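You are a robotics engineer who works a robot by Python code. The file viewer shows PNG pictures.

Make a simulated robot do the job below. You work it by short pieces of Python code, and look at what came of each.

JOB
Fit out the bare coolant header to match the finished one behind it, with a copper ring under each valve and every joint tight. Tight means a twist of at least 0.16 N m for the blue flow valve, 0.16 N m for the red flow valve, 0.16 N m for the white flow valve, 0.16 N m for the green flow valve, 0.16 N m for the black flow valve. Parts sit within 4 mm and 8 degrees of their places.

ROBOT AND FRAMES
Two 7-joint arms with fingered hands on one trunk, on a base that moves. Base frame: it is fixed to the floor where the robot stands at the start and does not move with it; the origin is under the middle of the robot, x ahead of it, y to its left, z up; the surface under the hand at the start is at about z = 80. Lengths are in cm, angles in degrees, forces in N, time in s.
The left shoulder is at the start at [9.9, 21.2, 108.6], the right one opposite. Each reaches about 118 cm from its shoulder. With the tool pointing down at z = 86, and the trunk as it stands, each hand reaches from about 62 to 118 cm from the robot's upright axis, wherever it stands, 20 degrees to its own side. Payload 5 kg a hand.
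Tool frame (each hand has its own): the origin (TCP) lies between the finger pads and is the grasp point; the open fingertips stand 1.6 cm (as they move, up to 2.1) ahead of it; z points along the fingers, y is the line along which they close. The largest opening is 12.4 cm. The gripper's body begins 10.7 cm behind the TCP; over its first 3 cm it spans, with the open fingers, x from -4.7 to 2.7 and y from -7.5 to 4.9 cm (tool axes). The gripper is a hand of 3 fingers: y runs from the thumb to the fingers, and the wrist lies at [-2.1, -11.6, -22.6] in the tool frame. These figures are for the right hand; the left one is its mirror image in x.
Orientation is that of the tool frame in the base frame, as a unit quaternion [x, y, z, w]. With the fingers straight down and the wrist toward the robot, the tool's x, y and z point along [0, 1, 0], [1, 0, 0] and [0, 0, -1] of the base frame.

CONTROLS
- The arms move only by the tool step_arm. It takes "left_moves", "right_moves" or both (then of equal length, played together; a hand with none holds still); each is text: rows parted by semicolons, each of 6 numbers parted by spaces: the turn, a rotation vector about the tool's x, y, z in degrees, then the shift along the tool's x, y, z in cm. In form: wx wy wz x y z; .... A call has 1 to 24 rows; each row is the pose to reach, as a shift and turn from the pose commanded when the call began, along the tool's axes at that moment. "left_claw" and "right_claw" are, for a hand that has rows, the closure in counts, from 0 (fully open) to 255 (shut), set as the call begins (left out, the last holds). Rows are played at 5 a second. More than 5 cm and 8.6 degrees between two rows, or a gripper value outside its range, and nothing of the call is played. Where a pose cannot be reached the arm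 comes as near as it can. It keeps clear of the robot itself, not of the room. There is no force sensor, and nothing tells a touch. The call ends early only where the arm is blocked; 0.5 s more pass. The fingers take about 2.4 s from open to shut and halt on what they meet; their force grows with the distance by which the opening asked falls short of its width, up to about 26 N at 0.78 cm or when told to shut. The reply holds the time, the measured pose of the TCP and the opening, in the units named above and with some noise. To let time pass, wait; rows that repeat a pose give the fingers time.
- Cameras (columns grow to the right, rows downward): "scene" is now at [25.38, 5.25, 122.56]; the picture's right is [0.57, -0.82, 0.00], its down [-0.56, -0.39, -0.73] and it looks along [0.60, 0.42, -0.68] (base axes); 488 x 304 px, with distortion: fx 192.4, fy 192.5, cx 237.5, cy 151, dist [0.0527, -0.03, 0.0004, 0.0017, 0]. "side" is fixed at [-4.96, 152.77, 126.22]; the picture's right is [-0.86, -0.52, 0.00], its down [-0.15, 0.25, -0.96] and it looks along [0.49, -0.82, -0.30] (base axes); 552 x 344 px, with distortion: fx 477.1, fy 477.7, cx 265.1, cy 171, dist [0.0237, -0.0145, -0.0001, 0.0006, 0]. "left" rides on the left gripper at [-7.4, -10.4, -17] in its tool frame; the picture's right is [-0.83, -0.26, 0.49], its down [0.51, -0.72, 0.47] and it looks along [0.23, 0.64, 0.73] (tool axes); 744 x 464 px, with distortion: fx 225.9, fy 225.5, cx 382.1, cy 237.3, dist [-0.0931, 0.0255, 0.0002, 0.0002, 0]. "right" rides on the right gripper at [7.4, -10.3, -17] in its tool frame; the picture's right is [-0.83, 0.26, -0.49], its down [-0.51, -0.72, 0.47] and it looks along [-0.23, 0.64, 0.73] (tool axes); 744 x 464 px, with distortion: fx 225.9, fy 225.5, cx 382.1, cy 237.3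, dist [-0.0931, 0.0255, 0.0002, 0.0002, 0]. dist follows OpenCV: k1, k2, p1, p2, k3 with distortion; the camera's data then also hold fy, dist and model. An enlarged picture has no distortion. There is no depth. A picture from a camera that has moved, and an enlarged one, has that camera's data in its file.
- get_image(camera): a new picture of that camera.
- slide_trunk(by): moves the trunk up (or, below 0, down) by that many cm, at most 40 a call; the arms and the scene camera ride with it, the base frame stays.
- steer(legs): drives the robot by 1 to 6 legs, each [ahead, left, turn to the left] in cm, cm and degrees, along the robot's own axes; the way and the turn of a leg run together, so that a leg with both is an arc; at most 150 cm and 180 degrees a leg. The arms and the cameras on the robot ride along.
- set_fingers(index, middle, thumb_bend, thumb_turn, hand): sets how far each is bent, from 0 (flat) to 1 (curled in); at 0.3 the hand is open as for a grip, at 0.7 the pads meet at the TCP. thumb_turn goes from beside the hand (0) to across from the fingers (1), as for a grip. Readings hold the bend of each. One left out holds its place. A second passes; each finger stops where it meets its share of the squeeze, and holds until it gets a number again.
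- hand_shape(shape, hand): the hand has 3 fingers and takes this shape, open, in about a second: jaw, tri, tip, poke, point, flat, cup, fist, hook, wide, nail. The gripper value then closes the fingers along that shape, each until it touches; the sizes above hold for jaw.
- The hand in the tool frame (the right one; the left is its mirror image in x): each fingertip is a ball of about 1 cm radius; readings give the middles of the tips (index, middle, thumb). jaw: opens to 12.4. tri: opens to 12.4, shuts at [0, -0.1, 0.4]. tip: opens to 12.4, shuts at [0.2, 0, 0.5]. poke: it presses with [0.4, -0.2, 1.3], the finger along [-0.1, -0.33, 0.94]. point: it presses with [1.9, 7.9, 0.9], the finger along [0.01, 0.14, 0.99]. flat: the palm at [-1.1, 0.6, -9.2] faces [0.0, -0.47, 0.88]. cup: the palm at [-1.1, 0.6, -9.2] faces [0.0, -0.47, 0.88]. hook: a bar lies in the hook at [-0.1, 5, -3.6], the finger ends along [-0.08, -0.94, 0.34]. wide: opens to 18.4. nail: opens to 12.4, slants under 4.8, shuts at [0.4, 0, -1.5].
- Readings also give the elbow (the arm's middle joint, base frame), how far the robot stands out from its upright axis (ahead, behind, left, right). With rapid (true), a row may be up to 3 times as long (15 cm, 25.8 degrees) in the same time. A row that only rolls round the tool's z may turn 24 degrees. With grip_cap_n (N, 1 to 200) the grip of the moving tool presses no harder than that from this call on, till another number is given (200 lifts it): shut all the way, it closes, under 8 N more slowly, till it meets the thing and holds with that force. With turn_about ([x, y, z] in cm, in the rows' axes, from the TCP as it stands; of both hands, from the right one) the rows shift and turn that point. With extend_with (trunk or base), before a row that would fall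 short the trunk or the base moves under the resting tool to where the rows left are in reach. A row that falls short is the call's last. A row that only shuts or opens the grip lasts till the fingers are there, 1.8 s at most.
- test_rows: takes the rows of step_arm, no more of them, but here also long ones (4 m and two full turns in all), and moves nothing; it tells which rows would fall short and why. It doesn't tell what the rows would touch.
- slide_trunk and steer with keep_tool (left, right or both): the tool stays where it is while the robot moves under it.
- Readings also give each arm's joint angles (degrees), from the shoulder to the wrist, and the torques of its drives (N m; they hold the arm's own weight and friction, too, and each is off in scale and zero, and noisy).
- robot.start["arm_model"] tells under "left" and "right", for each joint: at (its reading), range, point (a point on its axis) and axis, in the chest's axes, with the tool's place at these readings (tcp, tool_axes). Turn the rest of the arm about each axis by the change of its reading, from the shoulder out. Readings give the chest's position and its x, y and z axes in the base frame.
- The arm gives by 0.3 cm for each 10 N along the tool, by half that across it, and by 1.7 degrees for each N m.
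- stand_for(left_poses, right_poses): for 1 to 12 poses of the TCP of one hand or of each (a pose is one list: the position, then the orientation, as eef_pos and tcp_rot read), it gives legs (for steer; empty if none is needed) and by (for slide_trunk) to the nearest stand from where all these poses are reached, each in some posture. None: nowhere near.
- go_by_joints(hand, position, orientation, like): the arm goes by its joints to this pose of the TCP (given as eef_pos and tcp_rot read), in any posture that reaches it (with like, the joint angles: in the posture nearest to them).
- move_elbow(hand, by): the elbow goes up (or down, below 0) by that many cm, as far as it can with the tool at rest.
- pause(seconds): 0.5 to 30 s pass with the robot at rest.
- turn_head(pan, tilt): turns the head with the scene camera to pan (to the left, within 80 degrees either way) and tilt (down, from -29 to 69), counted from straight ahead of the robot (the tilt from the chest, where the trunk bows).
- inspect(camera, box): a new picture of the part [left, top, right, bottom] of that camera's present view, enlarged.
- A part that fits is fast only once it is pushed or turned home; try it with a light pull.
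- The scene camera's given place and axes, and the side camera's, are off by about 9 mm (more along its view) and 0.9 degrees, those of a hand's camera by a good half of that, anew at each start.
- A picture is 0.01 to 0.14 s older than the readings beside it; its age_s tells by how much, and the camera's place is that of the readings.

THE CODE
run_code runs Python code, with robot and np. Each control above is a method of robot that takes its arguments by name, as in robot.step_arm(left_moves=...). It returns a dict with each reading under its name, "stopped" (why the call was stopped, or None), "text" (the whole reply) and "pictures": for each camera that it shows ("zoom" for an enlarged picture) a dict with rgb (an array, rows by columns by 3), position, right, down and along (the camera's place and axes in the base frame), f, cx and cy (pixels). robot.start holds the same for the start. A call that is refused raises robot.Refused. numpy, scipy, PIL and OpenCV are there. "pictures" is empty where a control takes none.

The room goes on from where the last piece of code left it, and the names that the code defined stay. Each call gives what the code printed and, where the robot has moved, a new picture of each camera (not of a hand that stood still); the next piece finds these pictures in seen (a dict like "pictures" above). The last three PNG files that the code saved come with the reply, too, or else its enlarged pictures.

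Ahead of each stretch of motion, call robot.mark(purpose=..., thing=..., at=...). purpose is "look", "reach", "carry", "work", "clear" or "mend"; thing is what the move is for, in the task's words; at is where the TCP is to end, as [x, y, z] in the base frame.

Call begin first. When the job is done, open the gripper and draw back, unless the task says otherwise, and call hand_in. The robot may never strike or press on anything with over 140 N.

Request:
begin()

```text
The code runs in /workdir/runs/start0.
t: 0.0
left_eef_pos: [45.9, 67.54, 103.91]
left_tcp_rot: [0.707, 0.707, 0.0, 0.0]
left_grip_width: 12.36
left_shape: jaw
left_bend: [0.3, 0.3, 0.3, 0.97]
left_fingertips: [[-0.93, 7.12, 0.42], [1.64, 7.19, 0.48], [-0.03, -7.29, 0.13]]
left_joint angles: [19.7, 65.7, 66.4, 112.6, 80.6, -104.8, 0.1]
left_joint torques: [9.45, 39.85, 16.25, 0.45, 0.63, 0.43, 0.22]
left_elbow: [6.48, 65.88, 92.51]
right_eef_pos: [59.7, 6.32, 104.86]
right_tcp_rot: [0.707, 0.707, -0.001, 0.0]
right_grip_width: 12.36
right_shape: jaw
right_bend: [0.3, 0.3, 0.3, 0.97]
right_fingertips: [[0.85, 7.05, 0.4], [-1.61, 7.14, 0.44], [-0.04, -7.17, 0.26]]
right_joint angles: [127.2, 22.3, -64.6, 124.0, 66.1, -115.2, 88.7]
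right_joint torques: [40.3, -1.63, 15.57, -2.15, -1.03, -0.02, 0.14]
right_elbow: [55.01, -36.46, 111.14]
trunk travel left (down, up): [-27.5, 28.8]
robot x, y, heading: [0.0, 0.53, -0.1]
stands out: [69.3, 29.7, 76.8, 44.7]
chest position: [8.25, -0.1, 109.75]
chest axes: [[0.8074, 0.0, -0.59], [0.0, 1.0, 0.0], [0.59, 0.0, 0.8074]]
head pan, tilt: [34.7, 42.9]
at 0 s; pictures: scene, right, left, side
```

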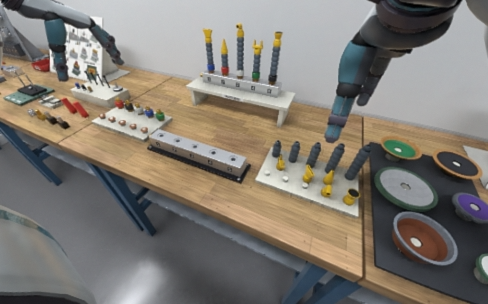

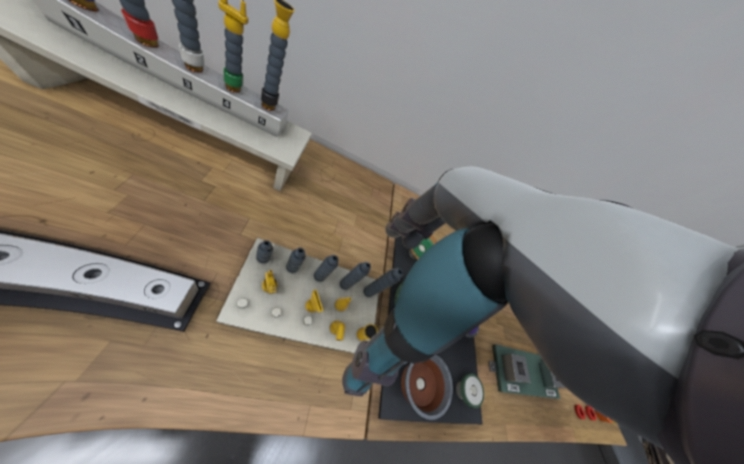

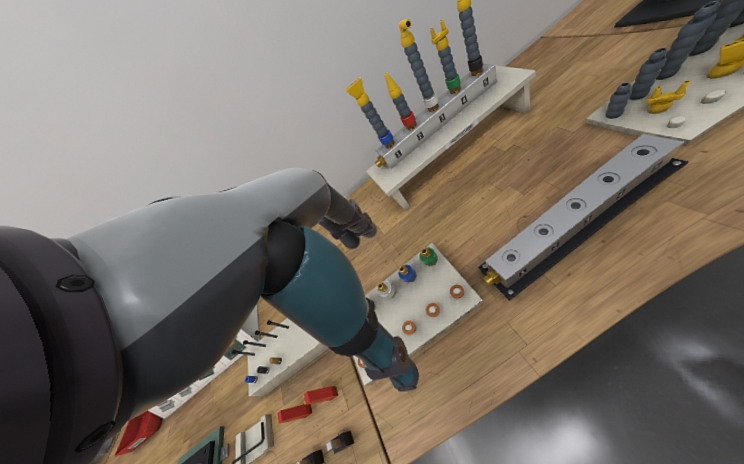

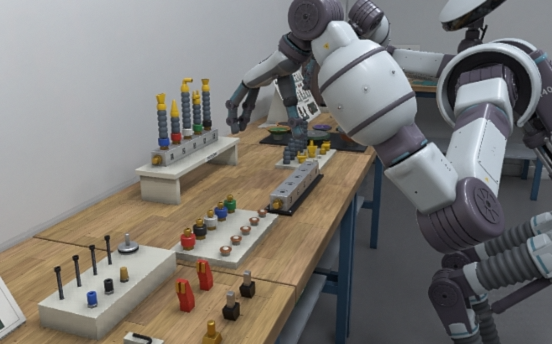

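```python
import numpy as np, cv2
from PIL import Image
print(robot.start.keys())
for k,v in robot.start['pictures'].items():
    print(k,{a:(b if a!='rgb' else b.shape) for a,b in v.items()})
print(robot.start['arm_model'])
def zoom(cam,box,name=None):
    r=robot.inspect(camera=cam,box=box)
    p=r['pictures']['zoom']
    if name: Image.fromarray(p['rgb']).save(name)
    return p
z1=zoom('scene',[180,15,300,115],'z1.png')
z2=zoom('scene',[250,125,380,225],'z2.png')
z3=zoom('scene',[80,85,180,155],'z3.png')
print({a:(b if a!='rgb' else b.shape) for a,b in z1.items()})
```

```text
dict_keys(['stopped', 'text', 't', 'left_eef_pos', 'left_tcp_rot', 'left_grip_width', 'left_shape', 'left_bend', 'left_fingertips', 'left_joint angles', 'left_joint torques', 'left_elbow', 'right_eef_pos', 'right_tcp_rot', 'right_grip_width', 'right_shape', 'right_bend', 'right_fingertips', 'right_joint angles', 'right_joint torques', 'right_elbow', 'trunk travel left (down, up)', 'robot x, y, heading', 'stands out', 'chest position', 'chest axes', 'head pan, tilt', 'pictures', 'arm_model'])
scene {'position': array([ 25.38,   5.25, 122.56]), 'right': array([ 0.5692, -0.8222,  0.    ]), 'down': array([-0.5602, -0.3877, -0.732 ]), 'along': array([ 0.6019,  0.4166, -0.6813]), 'f': 192.4, 'cx': 237.5, 'cy': 151.0, 'fy': 192.5, 'dist': array([ 0.0527, -0.03  ,  0.0004,  0.0017,  0.    ]), 'model': 'radial', 'age_s': 0.112, 'rgb': (304, 488, 3)}
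right {'position': array([ 49.44,  13.6 , 121.96]), 'right': array([ 0.2609, -0.8298,  0.4934]), 'down': array([-0.7228, -0.5067, -0.4701]), 'along': array([ 0.6399, -0.234 , -0.7319]), 'f': 225.9, 'cx': 382.1, 'cy': 237.3, 'fy': 225.5, 'dist': array([-0.0931,  0.0255,  0.0002,  0.0002,  0.    ]), 'model': 'radial', 'age_s': 0.102, 'rgb': (464, 744, 3)}
left {'position': array([ 35.43,  60.17, 121.03]), 'right': array([-0.2619, -0.8305, -0.4915]), 'down': array([-0.7215,  0.5067, -0.4718]), 'along': array([ 0.641 ,  0.2311, -0.732 ]), 'f': 225.9, 'cx': 382.1, 'cy': 237.3, 'fy': 225.5, 'dist': array([-0.0931,  0.0255,  0.0002,  0.0002,  0.    ]), 'model': 'radial', 'age_s': 0.088, 'rgb': (464, 744, 3)}
side {'position': array([ -4.96, 152.77, 126.22]), 'right': array([-0.8554, -0.518 ,  0.    ]), 'down': array([-0.1531,  0.2529, -0.9553]), 'along': array([ 0.4948, -0.8171, -0.2956]), 'f': 477.1, 'cx': 265.1, 'cy': 171.0, 'fy': 477.7, 'dist': array([ 0.0237, -0.0145, -0.0001,  0.0006,  0.    ]), 'model': 'radial', 'age_s': 0.098, 'rgb': (344, 552, 3)}
{'left': {'at': [19.67, 65.7, 66.38, 112.57, 80.55, -104.81, 0.13], 'range': [[-66.0, 170.0], [-23.0, 147.0], [-147.0, 147.0], [2.0, 144.0], [-164.0, 164.0], [-115.0, 115.0], [-172.0, 172.0]], 'point': [[2.0, 12.79, 0.0], [2.0, 21.17, 0.0], [3.99, 34.25, -5.56], [8.97, 66.13, -15.23], [10.07, 69.65, -1.12], [11.14, 69.6, 28.89], [16.41, 69.59, 27.29]], 'axis': [[0.0, -1.0, 0.0], [0.9417, 0.0, 0.3366], [-0.1385, -0.9114, 0.3875], [0.9857, -0.1649, -0.0356], [-0.0358, 0.0017, -0.9994], [-0.0008, -1.0, -0.0017], [-0.957, 0.0003, 0.29]], 'slides': [False, False, False, False, False, False, False], 'tcp': [33.79, 67.45, 17.51], 'tool_axes': [[0.0002, 1.0, -0.0005], [0.8076, 0.0002, 0.5898], [0.5898, -0.0005, -0.8076]]}, 'right': {'at':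 [127.24, 22.33, -64.57, 123.98, 66.06, -115.16, 88.74], 'range': [[-66.0, 170.0], [-23.0, 147.0], [-147.0, 147.0], [2.0, 144.0], [-164.0, 164.0], [-115.0, 115.0], [-172.0, 172.0]], 'point': [[2.0, -12.8, 0.0], [2.0, -21.17, 0.0], [12.57, -26.63, 8.03], [37.27, -36.35, 28.75], [33.83, -23.02, 33.54], [21.81, 4.16, 37.83], [27.07, 4.16, 36.23]], 'axis': [[0.0, -1.0, 0.0], [0.6052, 0.0, -0.7961], [0.7364, -0.38, 0.5598], [-0.6765, -0.3972, 0.6202], [-0.4005, 0.9051, 0.1428], [0.2903, -0.0224, 0.9567], [0.9569, -0.0006, -0.2904]], 'slides': [False, False, False, False, False, False, False], 'tcp': [44.45, 6.29, 26.44], 'tool_axes': [[0.0007, 1.0, 0.0003], [0.8078, -0.0007, 0.5894], [0.5894, -0.0002, -0.8078]]}}
{'position': array([ 25.38,   5.25, 122.56]), 'right': array([ 0.5692, -0.8222,  0.    ]), 'down': array([-0.5602, -0.3877, -0.732 ]), 'along': array([ 0.6019,  0.4166, -0.6813]), 'f': 605.9, 'cx': 236.4, 'cy': 420.6, 'age_s': 0.112, 'rgb': (308, 488, 3)}
at 0 s; pictures: z1.png, z2.png, z3.png
```

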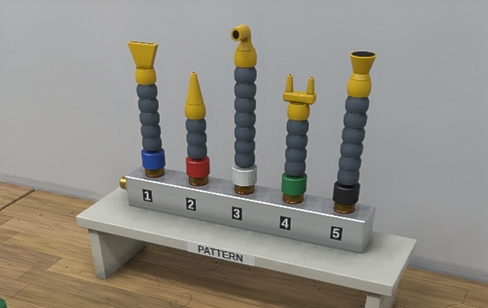

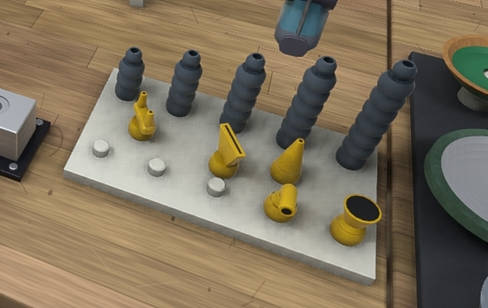

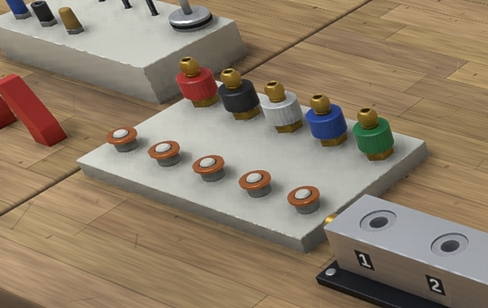

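```python
def mosaic(ps,name,cols=2):
    ims=[p['rgb'] if isinstance(p,dict) else p for p in ps]
    h=max(i.shape[0] for i in ims); w=max(i.shape[1] for i in ims)
    rows=(len(ims)+cols-1)//cols
    M=np.zeros((rows*h,cols*w,3),np.uint8)
    for k,i in enumerate(ims):
        r,c=divmod(k,cols); M[r*h:r*h+i.shape[0],c*w:c*w+i.shape[1]]=i
    Image.fromarray(M).save(name)
a=zoom('left',[335,0,515,175],'z1.png')
b=zoom('side',[135,70,245,180],'z2.png')
c=zoom('right',[100,0,320,140],'z3.png')
for p in (a,b,c): print(p['f'],p['cx'],p['cy'],p['rgb'].shape)
```

```text
529.9 261.7 609.6 (462, 744, 3)
1506.4 512.7 318.0 (347, 552, 3)
651.9 908.3 749.9 (462, 744, 3)
at 0 s; pictures: z1.png, z2.png, z3.png
```

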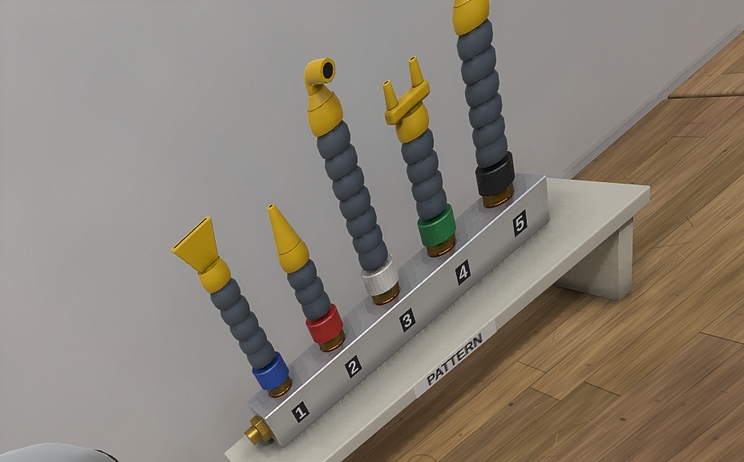

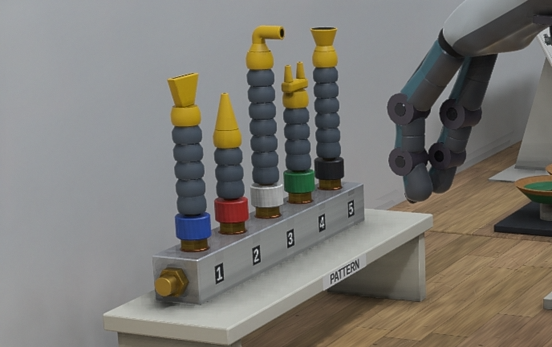

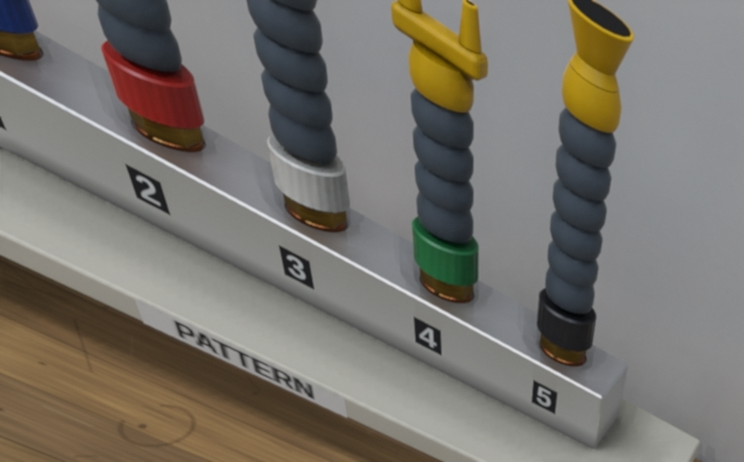

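```python
ps=[zoom('scene',[195,22,245,82]),zoom('scene',[235,22,290,92]),zoom('side',[145,85,195,165]),zoom('side',[175,72,225,152])]
mosaic(ps,'z1.png')
ps=[zoom('scene',[262,132,342,182]),zoom('scene',[300,135,380,205]),zoom('side',[270,130,345,180]),zoom('scene',[255,150,335,200])]
mosaic(ps,'z2.png')
ps=[zoom('side',[170,185,280,265]),zoom('side',[175,190,240,255]),zoom('scene',[105,92,170,132]),zoom('scene',[88,108,153,143])]
mosaic(ps,'z3.png')
```

```text
at 0 s; pictures: z1.png, z2.png, z3.png
```

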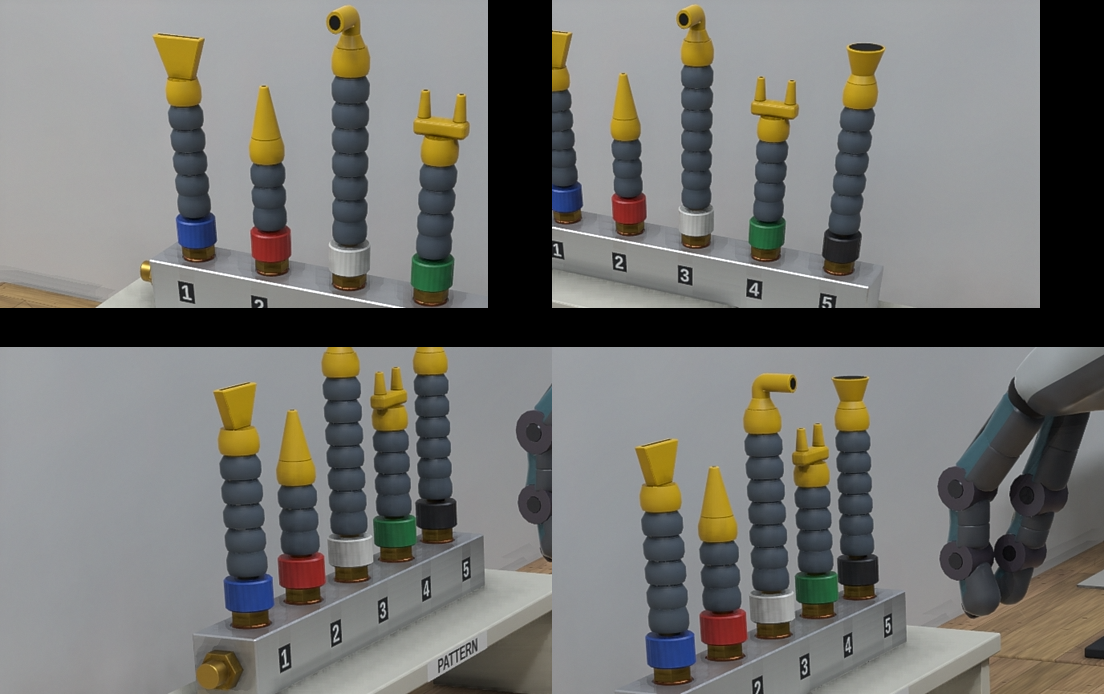

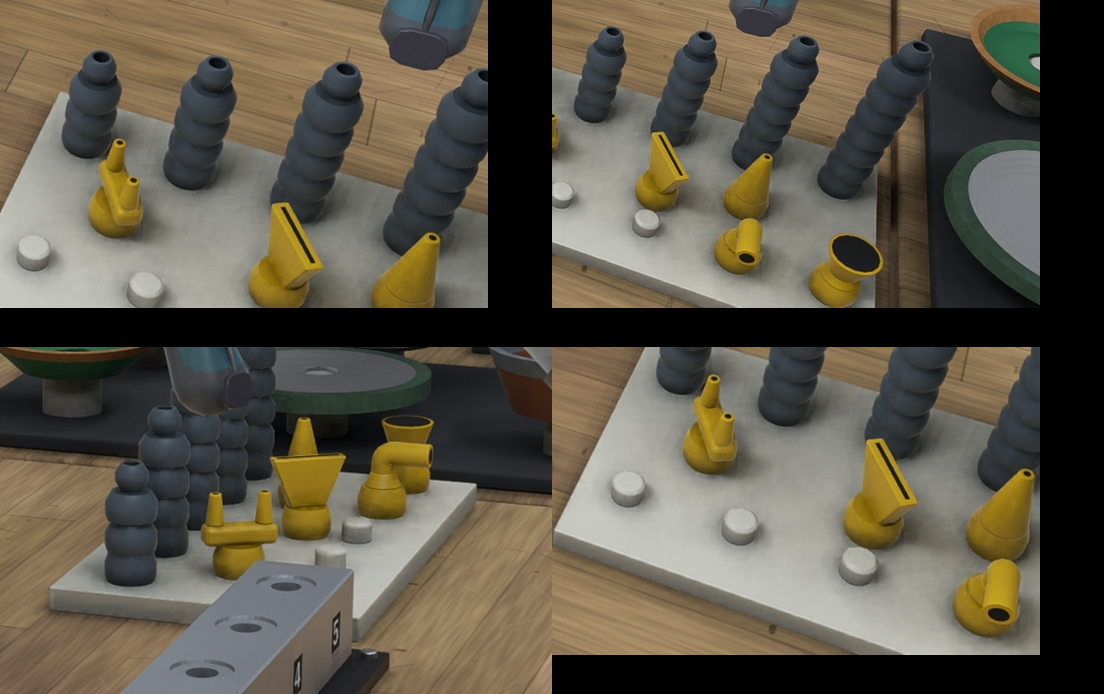

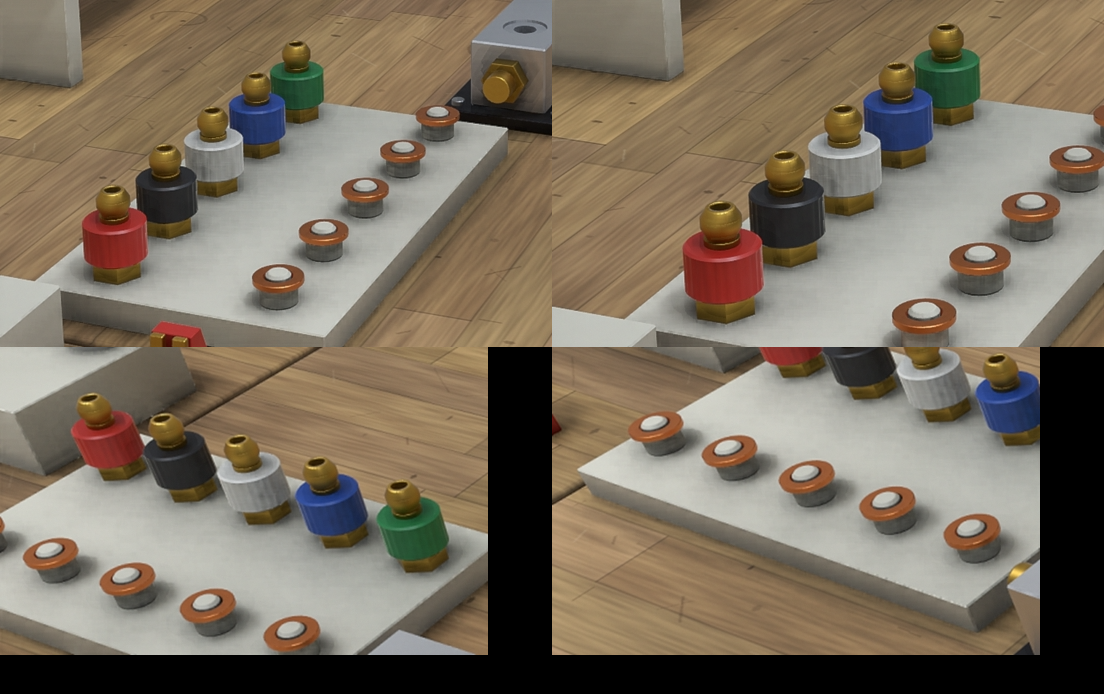

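```python
h1=zoom('scene',[140,120,260,190],'z1.png')
h2=zoom('side',[260,155,335,220],'z2.png')
h3=zoom('left',[470,130,700,305],'z3.png')
for p in (h1,h2,h3): print(p['f'],p['cx'],p['cy'],p['rgb'].shape)
```

```text
788.1 395.7 137.9 (308, 488, 3)
2548.7 103.1 85.2 (347, 552, 3)
550.7 -156.9 283.2 (462, 744, 3)
at 0 s; pictures: z1.png, z2.png, z3.png
```

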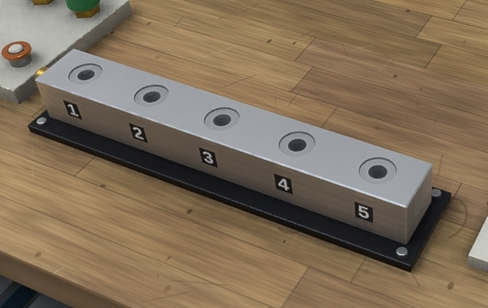

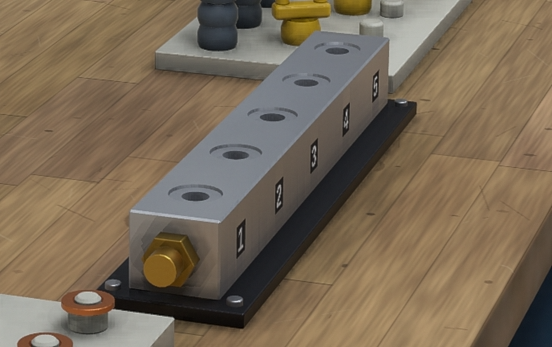

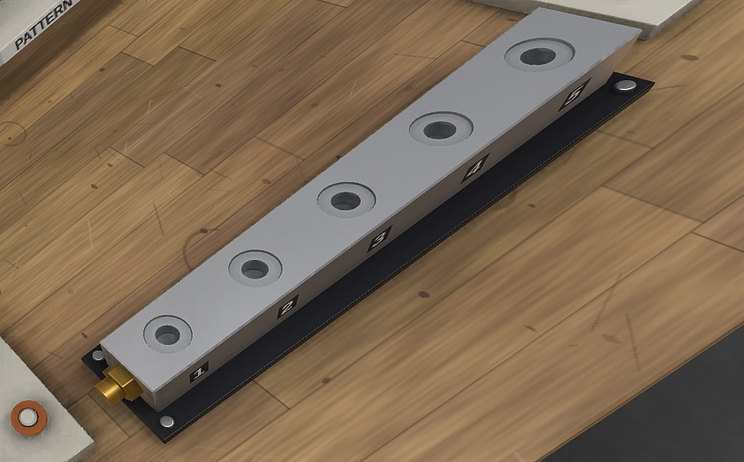

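```python
from scipy.spatial.transform import Rotation as Rot
from scipy.optimize import least_squares
np.set_printoptions(precision=2,suppress=True,linewidth=160)
def camR(p): return np.stack([p['right'],p['down'],p['along']],1)
def norm_xy(p,u,v):
    if 'dist' in p and p.get('dist') is not None:
        K=np.array([[p['f'],0,p['cx']],[0,p.get('fy',p['f']),p['cy']],[0,0,1.]])
        x=cv2.undistortPointsIter(np.array([[[u,v]]],float),K,np.array(p['dist'],float),None,None,(3,100,1e-9))[0,0]
        return x
    return np.array([(u-p['cx'])/p['f'],(v-p['cy'])/p.get('fy',p['f'])])
def ray(p,u,v):
    x=norm_xy(p,u,v); d=camR(p)@np.array([x[0],x[1],1]); return np.array(p['position'],float),d/np.linalg.norm(d)
def onz(p,u,v,z):
    o,d=ray(p,u,v); return o+d*(z-o[2])/d[2]
def tri(obs):
    A=np.zeros((3,3));b=np.zeros(3);rs=[]
    for p,u,v in obs:
        o,d=ray(p,u,v);M=np.eye(3)-np.outer(d,d);A+=M;b+=M@o;rs.append((o,M))
    X=np.linalg.solve(A,b); return X,[round(float(np.linalg.norm(M@(X-o))),2) for o,M in rs]
def proj(p,X):
    X=np.atleast_2d(X); c=(X-p['position'])@camR(p); x=c[:,0]/c[:,2];y=c[:,1]/c[:,2]
    if p.get('dist') is not None:
        k1,k2,p1,p2,k3=p['dist'];r2=x*x+y*y;f=1+k1*r2+k2*r2**2+k3*r2**3
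        x,y=x*f+2*p1*x*y+p2*(r2+2*x*x),y*f+p1*(r2+2*y*y)+2*p2*x*y
    return np.stack([x*p['f']+p['cx'],y*p.get('fy',p['f'])+p['cy']],1)
S=[(85,73),(151,95),(221,119),(296,143),(377,170)]
D=[(195,193),(236,152),(272,115),(305,80),(337,48)]
L=[(168,333),(255,267),(346,200),(441,129),(539,54)]
for s,d,l in zip(S,D,L):
    print(tri([(h1,*s),(h2,*d),(h3,*l)]))
p=robot.start['pictures']
print('pattern',tri([(z1,153,172),(a,281,388),(b,194,246)]),tri([(z1,345,208),(a,498,201),(b,328,186)]))
print('hose',onz(z2,128,93,81.2),onz(z2,352,160,81.2),'noz',onz(z2,141,132,81.2),onz(z2,348,236,81.2))
print('valve',onz(z3,201,104,81.2),onz(z3,376,155,81.2),'ring',onz(z3,121,135,82.2),onz(z3,303,194,82.2))
```

```text
(array([50.55, 52.46, 84.93]), [0.63, 0.44, 0.88])
(array([51.68, 46.2 , 84.97]), [0.52, 0.46, 0.81])
(array([52.79, 40.  , 84.97]), [0.42, 0.53, 0.78])
(array([53.92, 33.82, 85.07]), [0.34, 0.57, 0.75])
(array([55.04, 27.62, 85.15]), [0.26, 0.58, 0.67])
pattern (array([83.88, 59.19, 93.03]), [0.37, 0.72, 0.67]) (array([88.71, 33.95, 92.89]), [0.27, 0.76, 0.9])
hose [67.15 19.74 81.2 ] [70.74 -0.48 81.2 ] noz [63.12 16.41 81.2 ] [62.33 -1.94 81.2 ]
valve [55.69 84.23 81.2 ] [59.44 64.1  81.2 ] ring [48.1  83.22 82.2 ] [51.75 63.01 82.2 ]
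at 0 s; pictures: none, as the robot has not moved
```

```python
ps=[zoom('side',[215,45,335,165]),zoom('side',[215,85,265,140]),zoom('scene',[310,60,400,150]),zoom('scene',[30,0,140,90])]
mosaic(ps,'z1.png')
zoom('left',[300,170,450,400],'z2.png')
zoom('side',[260,0,552,344],'z3.png')
sc=robot.start['pictures']['scene']
print('table edge',onz(sc,66,152,80),onz(sc,360,280,80), 'far',onz(sc,130,70,80),onz(sc,362,116,80))
```

```text
table edge [31.65 75.75 80.  ] [46.99 -7.45 80.  ] far [ 83.99 121.22  80.  ] [107.54   2.5   80.  ]
at 0 s; pictures: z1.png, z2.png, z3.png
```

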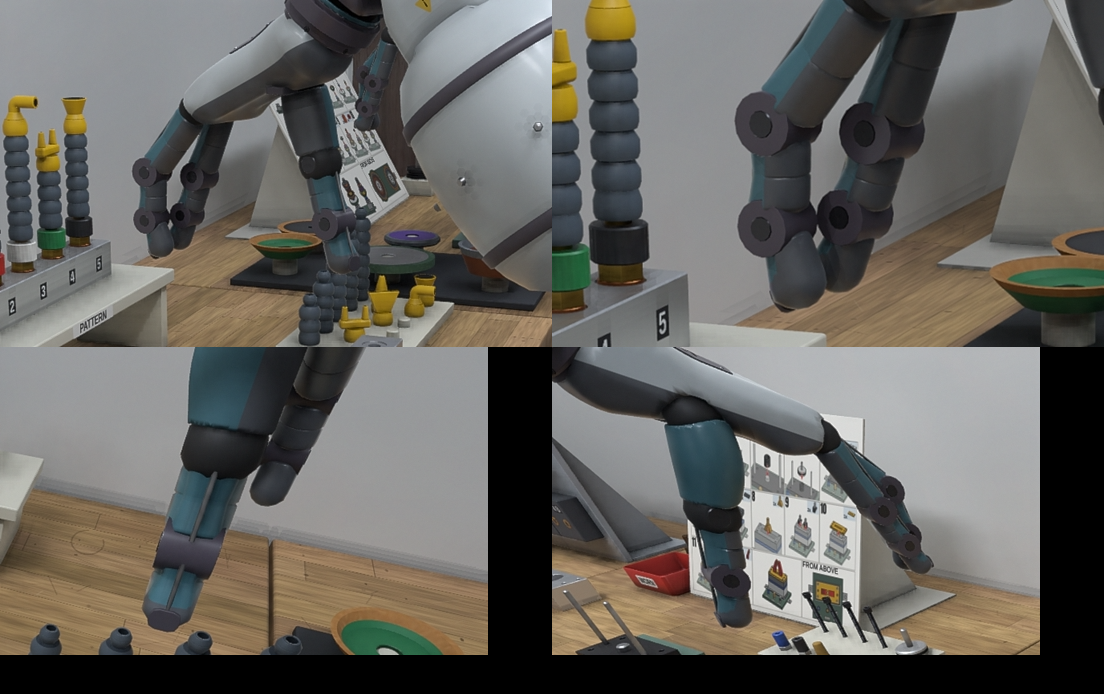

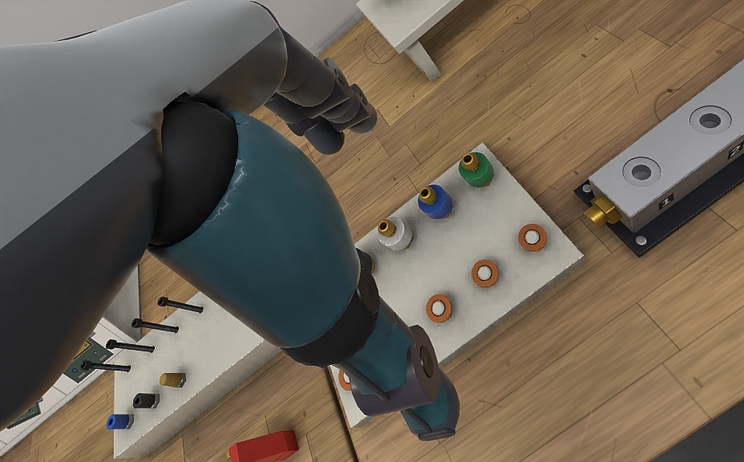

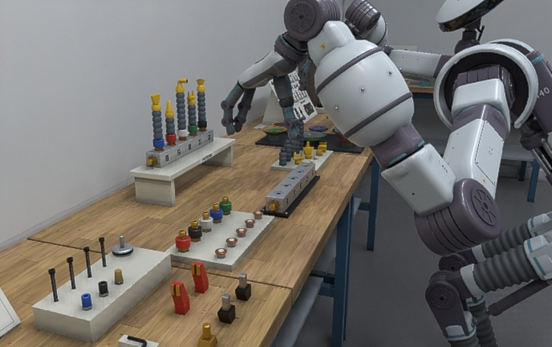

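```python
AM=robot.start['arm_model']
def fk_chest(hand,q,jac=False):
    m=AM[hand];R=np.eye(3);t=np.zeros(3);axs=[];pts=[]
    for i in range(7):
        a=np.array(m['axis'][i]);a=a/np.linalg.norm(a);p=np.array(m['point'][i])
        axs.append(R@a);pts.append(R@p+t)
        Ri=cv2.Rodrigues(a*np.radians(q[i]-m['at'][i]))[0]
        t=R@(p-Ri@p)+t;R=R@Ri
    P=R@np.array(m['tcp'])+t;Rt=R@np.array(m['tool_axes']).T
    if jac:
        J=np.array([np.r_[np.cross(a,P-p),a] for a,p in zip(axs,pts)]).T
        return P,Rt,J,pts
    return P,Rt
CH=(np.array(robot.start['chest position']),np.array(robot.start['chest axes']).T)
def Rdown(yaw):
    return Rot.from_euler('z',yaw,degrees=True).as_matrix()@np.array([[0,1,0],[1,0,0],[0,0,-1.]]).T
for h in ('left','right'):
    P,R_=fk_chest(h,robot.start[h+'_joint angles']);print(CH[0]+CH[1]@P,CH[1]@R_)
def ik(hand,P,R,q0,ch=CH,it=60,centre=0.15):
    rng=np.array(AM[hand]['range']);mid=rng.mean(1);half=(rng[:,1]-rng[:,0])/2
    Pc=ch[1].T@(P-ch[0]);Rc=ch[1].T@R;q=np.array(q0,float)
    for k in range(it):
        p,r,J,pts=fk_chest(hand,q,True)
        e=np.r_[(Pc-p)/30,Rot.from_matrix(Rc@r.T).as_rotvec()];J=J.copy();J[:3]/=30
        u=(q-mid)/half
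        w=1/(1+(np.abs(u)>0.98)*50);Jw=J*w
        Jp=w[:,None]*(Jw.T@np.linalg.inv(Jw@Jw.T+1e-4*np.eye(6)))
        g=-centre*u**7*(k<it-8)
        dq=Jp@e+(np.eye(7)-Jp@J)@g
        dq*=min(1,0.3/np.abs(dq).max())
        q=np.clip(q+np.degrees(dq),rng[:,0]+2,rng[:,1]-2)
    p,r,J,pts=fk_chest(hand,q,True)
    ok=np.linalg.norm(Pc-p)<0.2 and Rot.from_matrix(Rc@r.T).magnitude()<0.01
    return q,ok,ch[0]+ch[1]@pts[3]
def yawrange(hand,P,ch=CH,verbose=False):
    q0=robot.start['left_joint angles'] if hand=='left' else [-0+19.7,65.7,-66.4,112.6,-80.6,-104.8,0]
    q0,ok,el=ik(hand,P,Rdown(0),q0,ch,120)
    if not ok: return None
    out=[]
    for s in (-1,1):
        q=q0;y=0
        while abs(y)<300:
            q2,ok,el=ik(hand,P,Rdown(y+s*15),q,ch,20)
            if not ok or np.abs(q2-q).max()>45: break
            q=q2;y+=s*15
            if verbose: print(y,q,el)
        out.append(y)
    return out
import time;t0=time.time()
for dz in (0,15,28):
    for x in (55,65,75,85):
        print(dz,x,[yawrange('left',np.array([x,y,87.-dz])) for y in (-10,10,30,50)])
print(time.time()-t0)
```

```text
[ 45.86  67.32 103.99] [[ 0.  1.  0.]
 [ 1. -0. -0.]
 [-0.  0. -1.]]
[ 59.69   6.19 104.8 ] [[-0.  1. -0.]
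 [ 1.  0. -0.]
 [-0. -0. -1.]]
0 55 [None, None, None, [-195, 135]]
0 65 [None, [-165, 30], [-225, 105], [-195, 135]]
0 75 [None, [-120, 30], [-210, 105], [-180, 150]]
0 85 [None, [-90, 15], [-120, 75], [-120, 120]]
15 55 [[-270, 60], [-255, 60], [-240, 90], [-195, 120]]
15 65 [None, [-240, 75], [-225, 105], [-195, 135]]
15 75 [None, [-120, 15], [-210, 120], [-180, 150]]
15 85 [None, [-75, 0], [-120, 75], [-105, 120]]
28 55 [[-270, 60], [-270, 75], [-240, 105], [-195, 255]]
28 65 [[-240, 60], [-240, 75], [-225, 120], [-195, 240]]
28 75 [[-225, 60], [-225, 90], [-195, 120], [-180, 90]]
28 85 [None, [-195, 90], [-180, 180], [-90, 150]]
23.25965905189514
at 0 s; pictures: none, as the robot has not moved
```

```python
def rows_from(P0,R0,poses):
    out=[]
    for P,R in poses:
        w=np.degrees(Rot.from_matrix(R0.T@R).as_rotvec());s=R0.T@(np.array(P)-P0)
        out.append(np.r_[w,s])
    return out
def rtxt(rows): return '; '.join(' '.join('%.3f'%v for v in r) for r in rows)
st=robot.start
PL=np.array(st['left_eef_pos']);RL=Rot.from_quat(st['left_tcp_rot']).as_matrix()
PR=np.array(st['right_eef_pos']);RR=Rot.from_quat(st['right_tcp_rot']).as_matrix()
for s in (-1,1):
    poses=[((68,35,87),Rdown(s*y)) for y in range(0,240,20)]
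    r=robot.test_rows(left_moves=rtxt(rows_from(PL,RL,poses)))
    print(r['text']); print({k:v for k,v in r.items() if k not in('text',)})
```

```text
left hand would fall short: row 11, 12 (row 11: joint 2, 7 at its end (1 is at the shoulder); short by 0.2 cm and 26.0 degrees; another posture of the arm reaches the last pose; with extend_with the robot looks for a place from which the rows are in reach)
left fingertips at the last pose, as now bent (base frame): [[63.1, 40.2, 86.7], [61.4, 38.3, 86.6], [73.5, 30.3, 86.9]]
{'stopped': None, 'left hand would fall short': 'row 11, 12 (row 11: joint 2, 7 at its end (1 is at the shoulder); short by 0.2 cm and 26.0 degrees; another posture of the arm reaches the last pose; with extend_with the robot looks for a place from which the rows are in reach)', 'left fingertips at the last pose, as now bent (base frame)': [[63.1, 40.2, 86.7], [61.4, 38.3, 86.6], [73.5, 30.3, 86.9]], 'pictures': {}}
left hand would fall short: row 8, 9, 10, 11 (row 8: joint 2, 7 at its end (1 is at the shoulder); short by 0.1 cm and 7.0 degrees; another posture of the arm reaches the last pose; with extend_with the robot looks for a place from which the rows are in reach)
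left fingertips at the last pose, as now bent (base frame): [[62.0, 31.0, 86.7], [63.5, 29.1, 86.6], [73.5, 39.5, 86.9]]
{'stopped': None, 'left hand would fall short': 'row 8, 9, 10, 11 (row 8: joint 2, 7 at its end (1 is at the shoulder); short by 0.1 cm and 7.0 degrees; another posture of the arm reaches the last pose; with extend_with the robot looks for a place from which the rows are in reach)', 'left fingertips at the last pose, as now bent (base frame)': [[62.0, 31.0, 86.7], [63.5, 29.1, 86.6], [73.5, 39.5, 86.9]], 'pictures': {}}
at 0 s; pictures: scene, side
```

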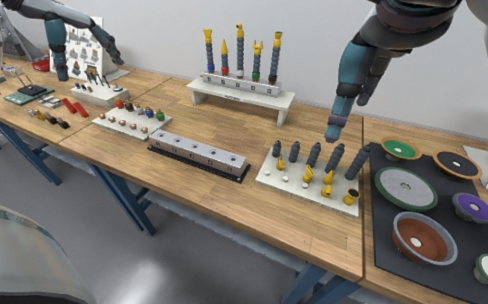

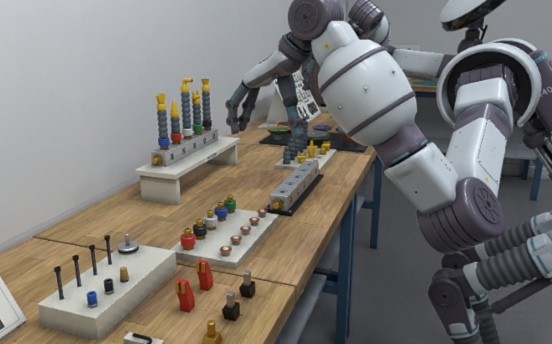

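```python
import re
def first_fail(hand,poses,P0,R0):
    r=robot.test_rows(**{hand+'_moves':rtxt(rows_from(P0,R0,poses))})
    k=hand+' hand would fall short'
    if k not in r or not r[k]: return None,r['text']
    m=re.match(r'row (\d+)',r[k]); return (int(m.group(1)) if m else None),r[k]
def trange(hand,P,y0=0):
    P0,R0=(PL,RL) if hand=='left' else (PR,RR)
    out=[]
    for s in (-1,1):
        ys=[y0+s*y for y in range(0,240,15)]
        n,t=first_fail(hand,[(P,Rdown(y)) for y in ys],P0,R0)
        out.append(ys[-1] if n is None else (ys[n-2] if n>1 else None))
    return out
t0=time.time()
for x in (64,70,76):
    print('L',x,[(y,trange('left',(x,y,87))) for y in (0,10,20,30,45,60,75)])
for x in (64,70,76):
    print('R',x,[(y,trange('right',(x,y,96),30)) for y in (-25,-10,0,10,20,30,45)])
print(time.time()-t0)
```

```text
L 64 [(0, [None, None]), (10, [-180, 0]), (20, [-180, 45]), (30, [-180, 120]), (45, [-180, 150]), (60, [-225, 225]), (75, [-150, 180])]
L 70 [(0, [None, None]), (10, [-150, 0]), (20, [-180, 45]), (30, [-180, 120]), (45, [-180, 150]), (60, [-225, 225]), (75, [-105, 180])]
L 76 [(0, [None, None]), (10, [None, None]), (20, [-180, 45]), (30, [-180, 120]), (45, [-180, 150]), (60, [-165, 225]), (75, [-75, 165])]
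R 64 [(-25, [-105, 180]), (-10, [-105, 180]), (0, [-105, 180]), (10, [-105, 180]), (20, [-105, 180]), (30, [-90, 180]), (45, [-15, 135])]
R 70 [(-25, [-120, 180]), (-10, [-120, 180]), (0, [-120, 180]), (10, [-120, 180]), (20, [-120, 180]), (30, [-90, 180]), (45, [0, 120])]
R 76 [(-25, [-135, 180]), (-10, [-135, 180]), (0, [-135, 180]), (10, [-135, 180]), (20, [-120, 180]), (30, [-75, 150]), (45, [0, 105])]
63.99328112602234
at 0 s; pictures: scene, side
```

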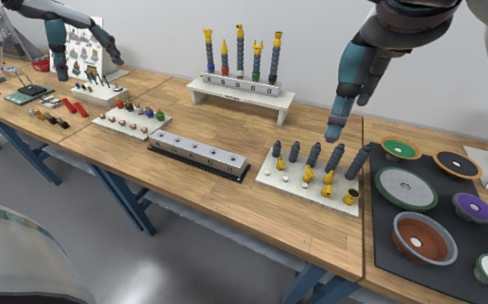

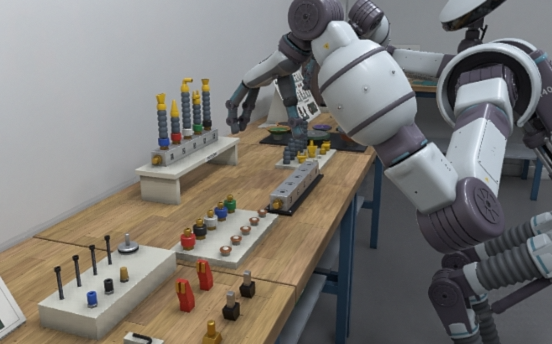

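```python
FULL={}
def refresh(cams=('scene','left','right','side')):
    for c in cams:
        r=robot.get_image(camera=c); FULL[c]=r['pictures'][c]
    return r
r=refresh();print(r['text']);print({k:v for k,v in r.items() if k not in('pictures','text')})
for c in FULL: print(c,FULL[c]['position'],FULL[c]['along'])
def look(cam,X,mag=6):
    p=FULL[cam];H,W=p['rgb'].shape[:2];u,v=proj(p,np.array(X,float))[0]
    w=W/mag;h=H/mag
    l=int(round(np.clip(u-w/2,0,W-w)));t=int(round(np.clip(v-h/2,0,H-h)))
    z=robot.inspect(camera=cam,box=[l,t,min(W,int(l+w)),min(H,int(t+h))])['pictures']['zoom'];z['cam']=cam
    return z
ps=[look('left',(50.55,52.46,84.9)),look('left',(51.75,63,82.2)),look('left',(59.4,64.1,83)),look('right',(55,27.6,85))]
mosaic(ps,'z1.png')
for p in ps: print(p['f'],p['position'])
```

```text
taken
{'stopped': None, 'taken': ''}
scene [ 25.38   5.25 122.56] [ 0.6   0.42 -0.68]
left [ 35.43  60.17 121.03] [ 0.64  0.23 -0.73]
right [ 49.44  13.6  121.96] [ 0.64 -0.23 -0.73]
side [ -4.96 152.77 126.22] [ 0.49 -0.82 -0.3 ]
1236.4 [ 35.43  60.17 121.03]
1293.7 [ 35.43  60.17 121.03]
1319.5 [ 35.43  60.17 121.03]
1171.4 [ 49.44  13.6  121.96]
at 0 s; pictures: z1.png
```

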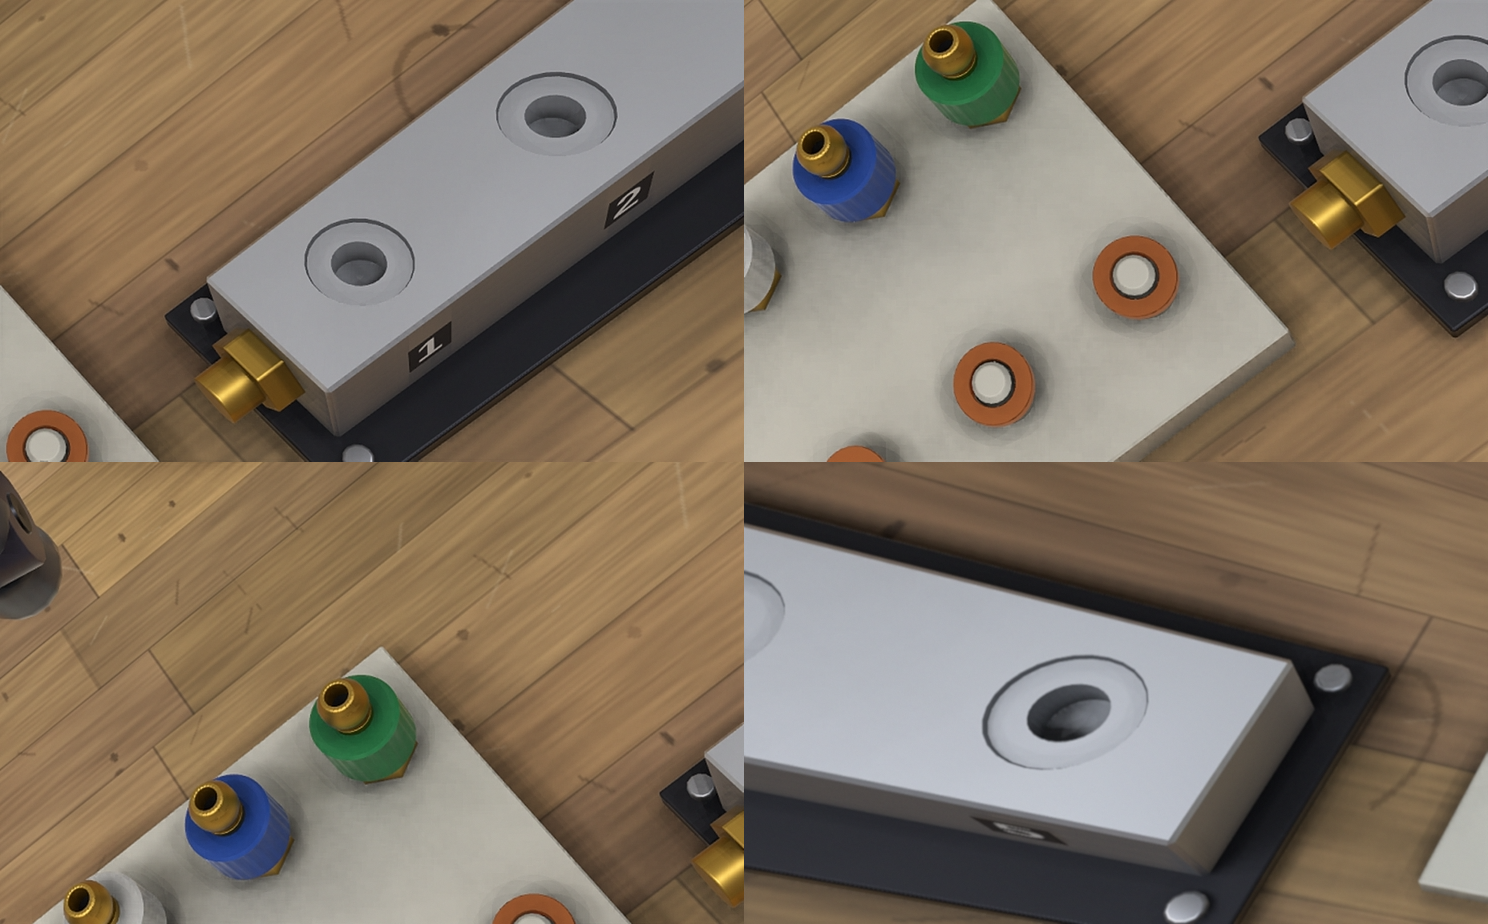

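```python
from scipy import ndimage as ndi
def ortho(p,X0,half=2.5,res=0.02):
    n=int(round(half/res));g=np.arange(-n,n+1)*res
    # picture up = +x, picture right = -y
    XX,YY=np.meshgrid(-g,-g,indexing='ij')
    P=np.stack([X0[0]+XX,X0[1]+YY,np.full_like(XX,X0[2])],-1).reshape(-1,3)
    uv=proj(p,P).reshape(2*n+1,2*n+1,2).astype(np.float32)
    return cv2.remap(p['rgb'],uv[...,0],uv[...,1],cv2.INTER_CUBIC,borderMode=cv2.BORDER_REPLICATE),n
def fitcircle(p,X0,r0,dr=0.15,search=1.0,res=0.02,chan=None,sign=0,cap=None):
    half=r0+dr+search+0.2
    im,n=ortho(p,X0,half,res);f=im.astype(float)
    if chan is not None: f=chan(f)[...,None]
    f=ndi.gaussian_filter(f,(1.0,1.0,0))
    gy,gx=np.gradient(f,axis=(0,1))
    th=np.linspace(0,2*np.pi,90,endpoint=False);cs,sn=np.cos(th),np.sin(th)
    def score(cy,cx,r):
        yy=cy[...,None]+r[...,None]*sn;xx=cx[...,None]+r[...,None]*cs
        s=0
        for k in range(f.shape[2]):
            a=ndi.map_coordinates(gy[...,k],[yy,xx],order=1)*sn+ndi.map_coordinates(gx[...,k],[yy,xx],order=1)*cs
            s=s+(np.abs(a) if sign==0 else np.maximum(sign*a,0))
        return np.sqrt(s+1e-9).mean(-1)
    m=int(search/res);c=np.arange(-m,m+1,2.)+n;rr=np.arange((r0-dr)/res,(r0+dr)/res+.1,2.)
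    CY,CX,RR_=np.meshgrid(c,c,rr,indexing='ij');S_=score(CY,CX,RR_);i=np.unravel_index(S_.argmax(),S_.shape)
    b=np.array([CY[i],CX[i],RR_[i]])
    for st_ in (0.6,0.15):
        d=np.arange(-4,5)*st_;CY,CX,RR_=np.meshgrid(b[0]+d,b[1]+d,b[2]+d*(dr>0),indexing='ij');S_=score(CY,CX,RR_);i=np.unravel_index(S_.argmax(),S_.shape)
        b=np.array([CY[i],CX[i],RR_[i]])
    X=np.array([X0[0]-(b[0]-n)*res,X0[1]-(b[1]-n)*res,X0[2]])
    vis=im.copy()
    for t in th[::3]: cv2.circle(vis,(int(round(b[1]+b[2]*np.cos(t))),int(round(b[0]+b[2]*np.sin(t)))),1,(0,255,0),-1)
    return X,b[2]*res,S_.max(),vis
PT={}
for i in range(5):
    PT['p%d'%(i+1)]=np.array([50.55,52.46,84.93])+i*np.array([1.122,-6.21,0.03])
vs=[]
for cam in ('left','scene','side','right'):
    for i in range(5):
        if cam=='right' and i<3: vs.append(np.zeros((10,10,3),np.uint8));continue
        X0=PT['p%d'%(i+1)];z=look(cam,X0)
        X,r_,s,v=fitcircle(z,X0,1.55,0.2,search=2.0 if cam=='side' else 1.5,res=0.04);vs.append(v);print(cam,i,X,round(r_,3),round(s,2))
mosaic(vs,'z1.png',5)
```

```text
left 0 [49.7  53.01 84.93] 1.32 6.78
left 1 [50.87 46.76 84.96] 1.314 6.37
left 2 [52.06 40.54 84.99] 1.308 5.92
left 3 [53.24 34.34 85.02] 1.302 5.83
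left 4 [54.4  28.18 85.05] 1.296 5.23
scene 0 [51.04 52.05 84.93] 1.278 6.07
scene 1 [52.07 45.85 84.96] 1.278 6.06
scene 2 [53.13 39.7  84.99] 1.272 5.96
scene 3 [54.17 33.54 85.02] 1.278 5.82
scene 4 [55.2  27.38 85.05] 1.278 5.83
side 0 [51.23 51.4  84.93] 1.338 3.99
side 1 [52.51 44.95 84.96] 1.32 3.72
side 2 [53.79 38.51 84.99] 1.26 3.54
side 3 [55.02 32.12 85.02] 1.254 3.27
side 4 [56.26 25.74 85.05] 1.272 3.19
right 3 [53.08 34.23 85.02] 1.332 7.08
right 4 [54.28 27.86 85.05] 1.338 7.12
at 0 s; pictures: z1.png
```

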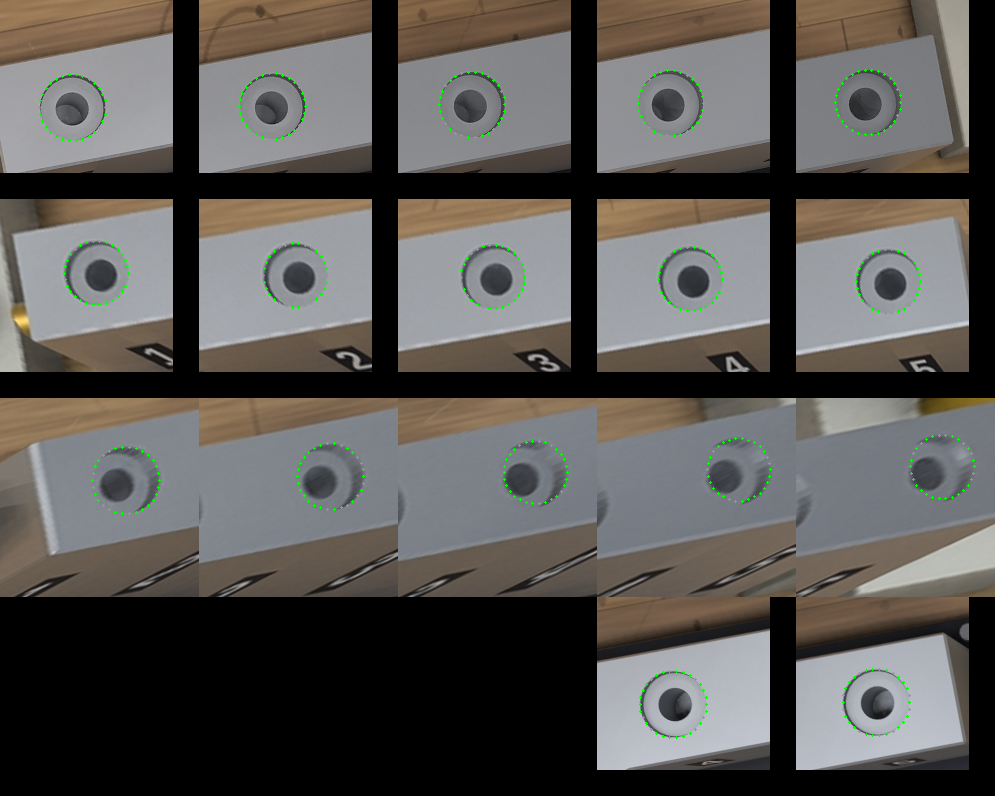

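```python
gray=lambda f:f.mean(-1)
orange=lambda f:(f[...,0]-f[...,2])
KIND={'p':dict(r0=0.65,dr=0.05,chan=gray,sign=1),'r':dict(r0=0.64,dr=0.05,chan=orange,sign=1),
      'v':dict(r0=0.27,dr=0.05,chan=lambda f:f[...,0],sign=1),'h':dict(r0=0.3,dr=0.06,chan=gray,sign=1)}
CAL={c:np.zeros(6) for c in ('left','right','scene','side')}
def cal(p,cam=None,d=None):
    cam=cam or p['cam'];d=CAL[cam] if d is None else d
    R0=camR(p);U,_,Vt=np.linalg.svd(R0);R0=U@Vt
    R=R0@Rot.from_rotvec(np.radians(d[:3])).as_matrix();q=dict(p)
    q['position']=np.array(p['position'])+R0@d[3:];q['right'],q['down'],q['along']=R.T;q['cam']=cam
    return q
def look(cam,X,mag=6):
    p=cal(FULL[cam],cam);H,W=p['rgb'].shape[:2];u,v=proj(p,np.array(X,float))[0]
    w=W/mag;h=H/mag
    l=int(round(np.clip(u-w/2,0,W-w)));t=int(round(np.clip(v-h/2,0,H-h)))
    z=robot.inspect(camera=cam,box=[l,t,min(W,int(l+w)),min(H,int(t+h))])['pictures']['zoom'];z['cam']=cam
    return z
OBS=[];STAND=0;VIEW=0
def meta(p): return {k:p[k] for k in ('position','right','down','along','cam')}
def observe(cam,names,search=0.8,kind=None,show=None):
    out=[];vs=[]
    for n in names:
        z=look(cam,PT[n]);zc=cal(z)
        X,r_,s,v=fitcircle(zc,PT[n],search=search,res=0.02 if search<1.01 else 0.03,**KIND[kind or n[0]])
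        uv=proj(zc,X)[0];xy=norm_xy(z,*uv)
        out.append(dict(p=meta(z),n=n,xy=xy,stand=STAND,view=VIEW,f=z['f'],r=r_,s=s,X=X))
        v=cv2.resize(v,(170,170));cv2.putText(v,cam[:2]+' '+n,(2,14),0,0.5,(255,255,0),1);vs.append(v)
        print(cam,n,X,'d',X[:2]-PT[n][:2],'r %.3f s %.1f'%(r_,s))
    VS.extend(vs)
    return out
for i in range(5):
    PT['p%d'%(i+1)][2]=84.75
    PT['r%d'%(i+1)]=np.array([51.3,63.5,82.2])+i*np.array([-0.91,5.05,0])
    PT['v%d'%(i+1)]=np.array([58.8,64.9,85.2])+i*np.array([-0.91,5.05,0])
    PT['h%d'%(i+1)]=np.array([66.7,20.2,81.2+(3+i)*1.5+1])+i*np.array([0.91,-5.05,0])
zz=[look('scene',PT['v3'],4),look('side',PT['v3'],4),look('scene',PT['h3'],4),look('side',PT['h1'],4),look('right',PT['h3'],4),look('left',PT['h2'],4)]
ims=[]
for z in zz:
    im=z['rgb'].copy()
    for n,X in PT.items():
        u,v=proj(z,X)[0]
        if abs(u)<2000 and abs(v)<2000: cv2.drawMarker(im,(int(u),int(v)),(255,0,255),0,8,1)
    ims.append(im)
mosaic(ims,'z1.png')
```

```text
at 0 s; pictures: z1.png
```

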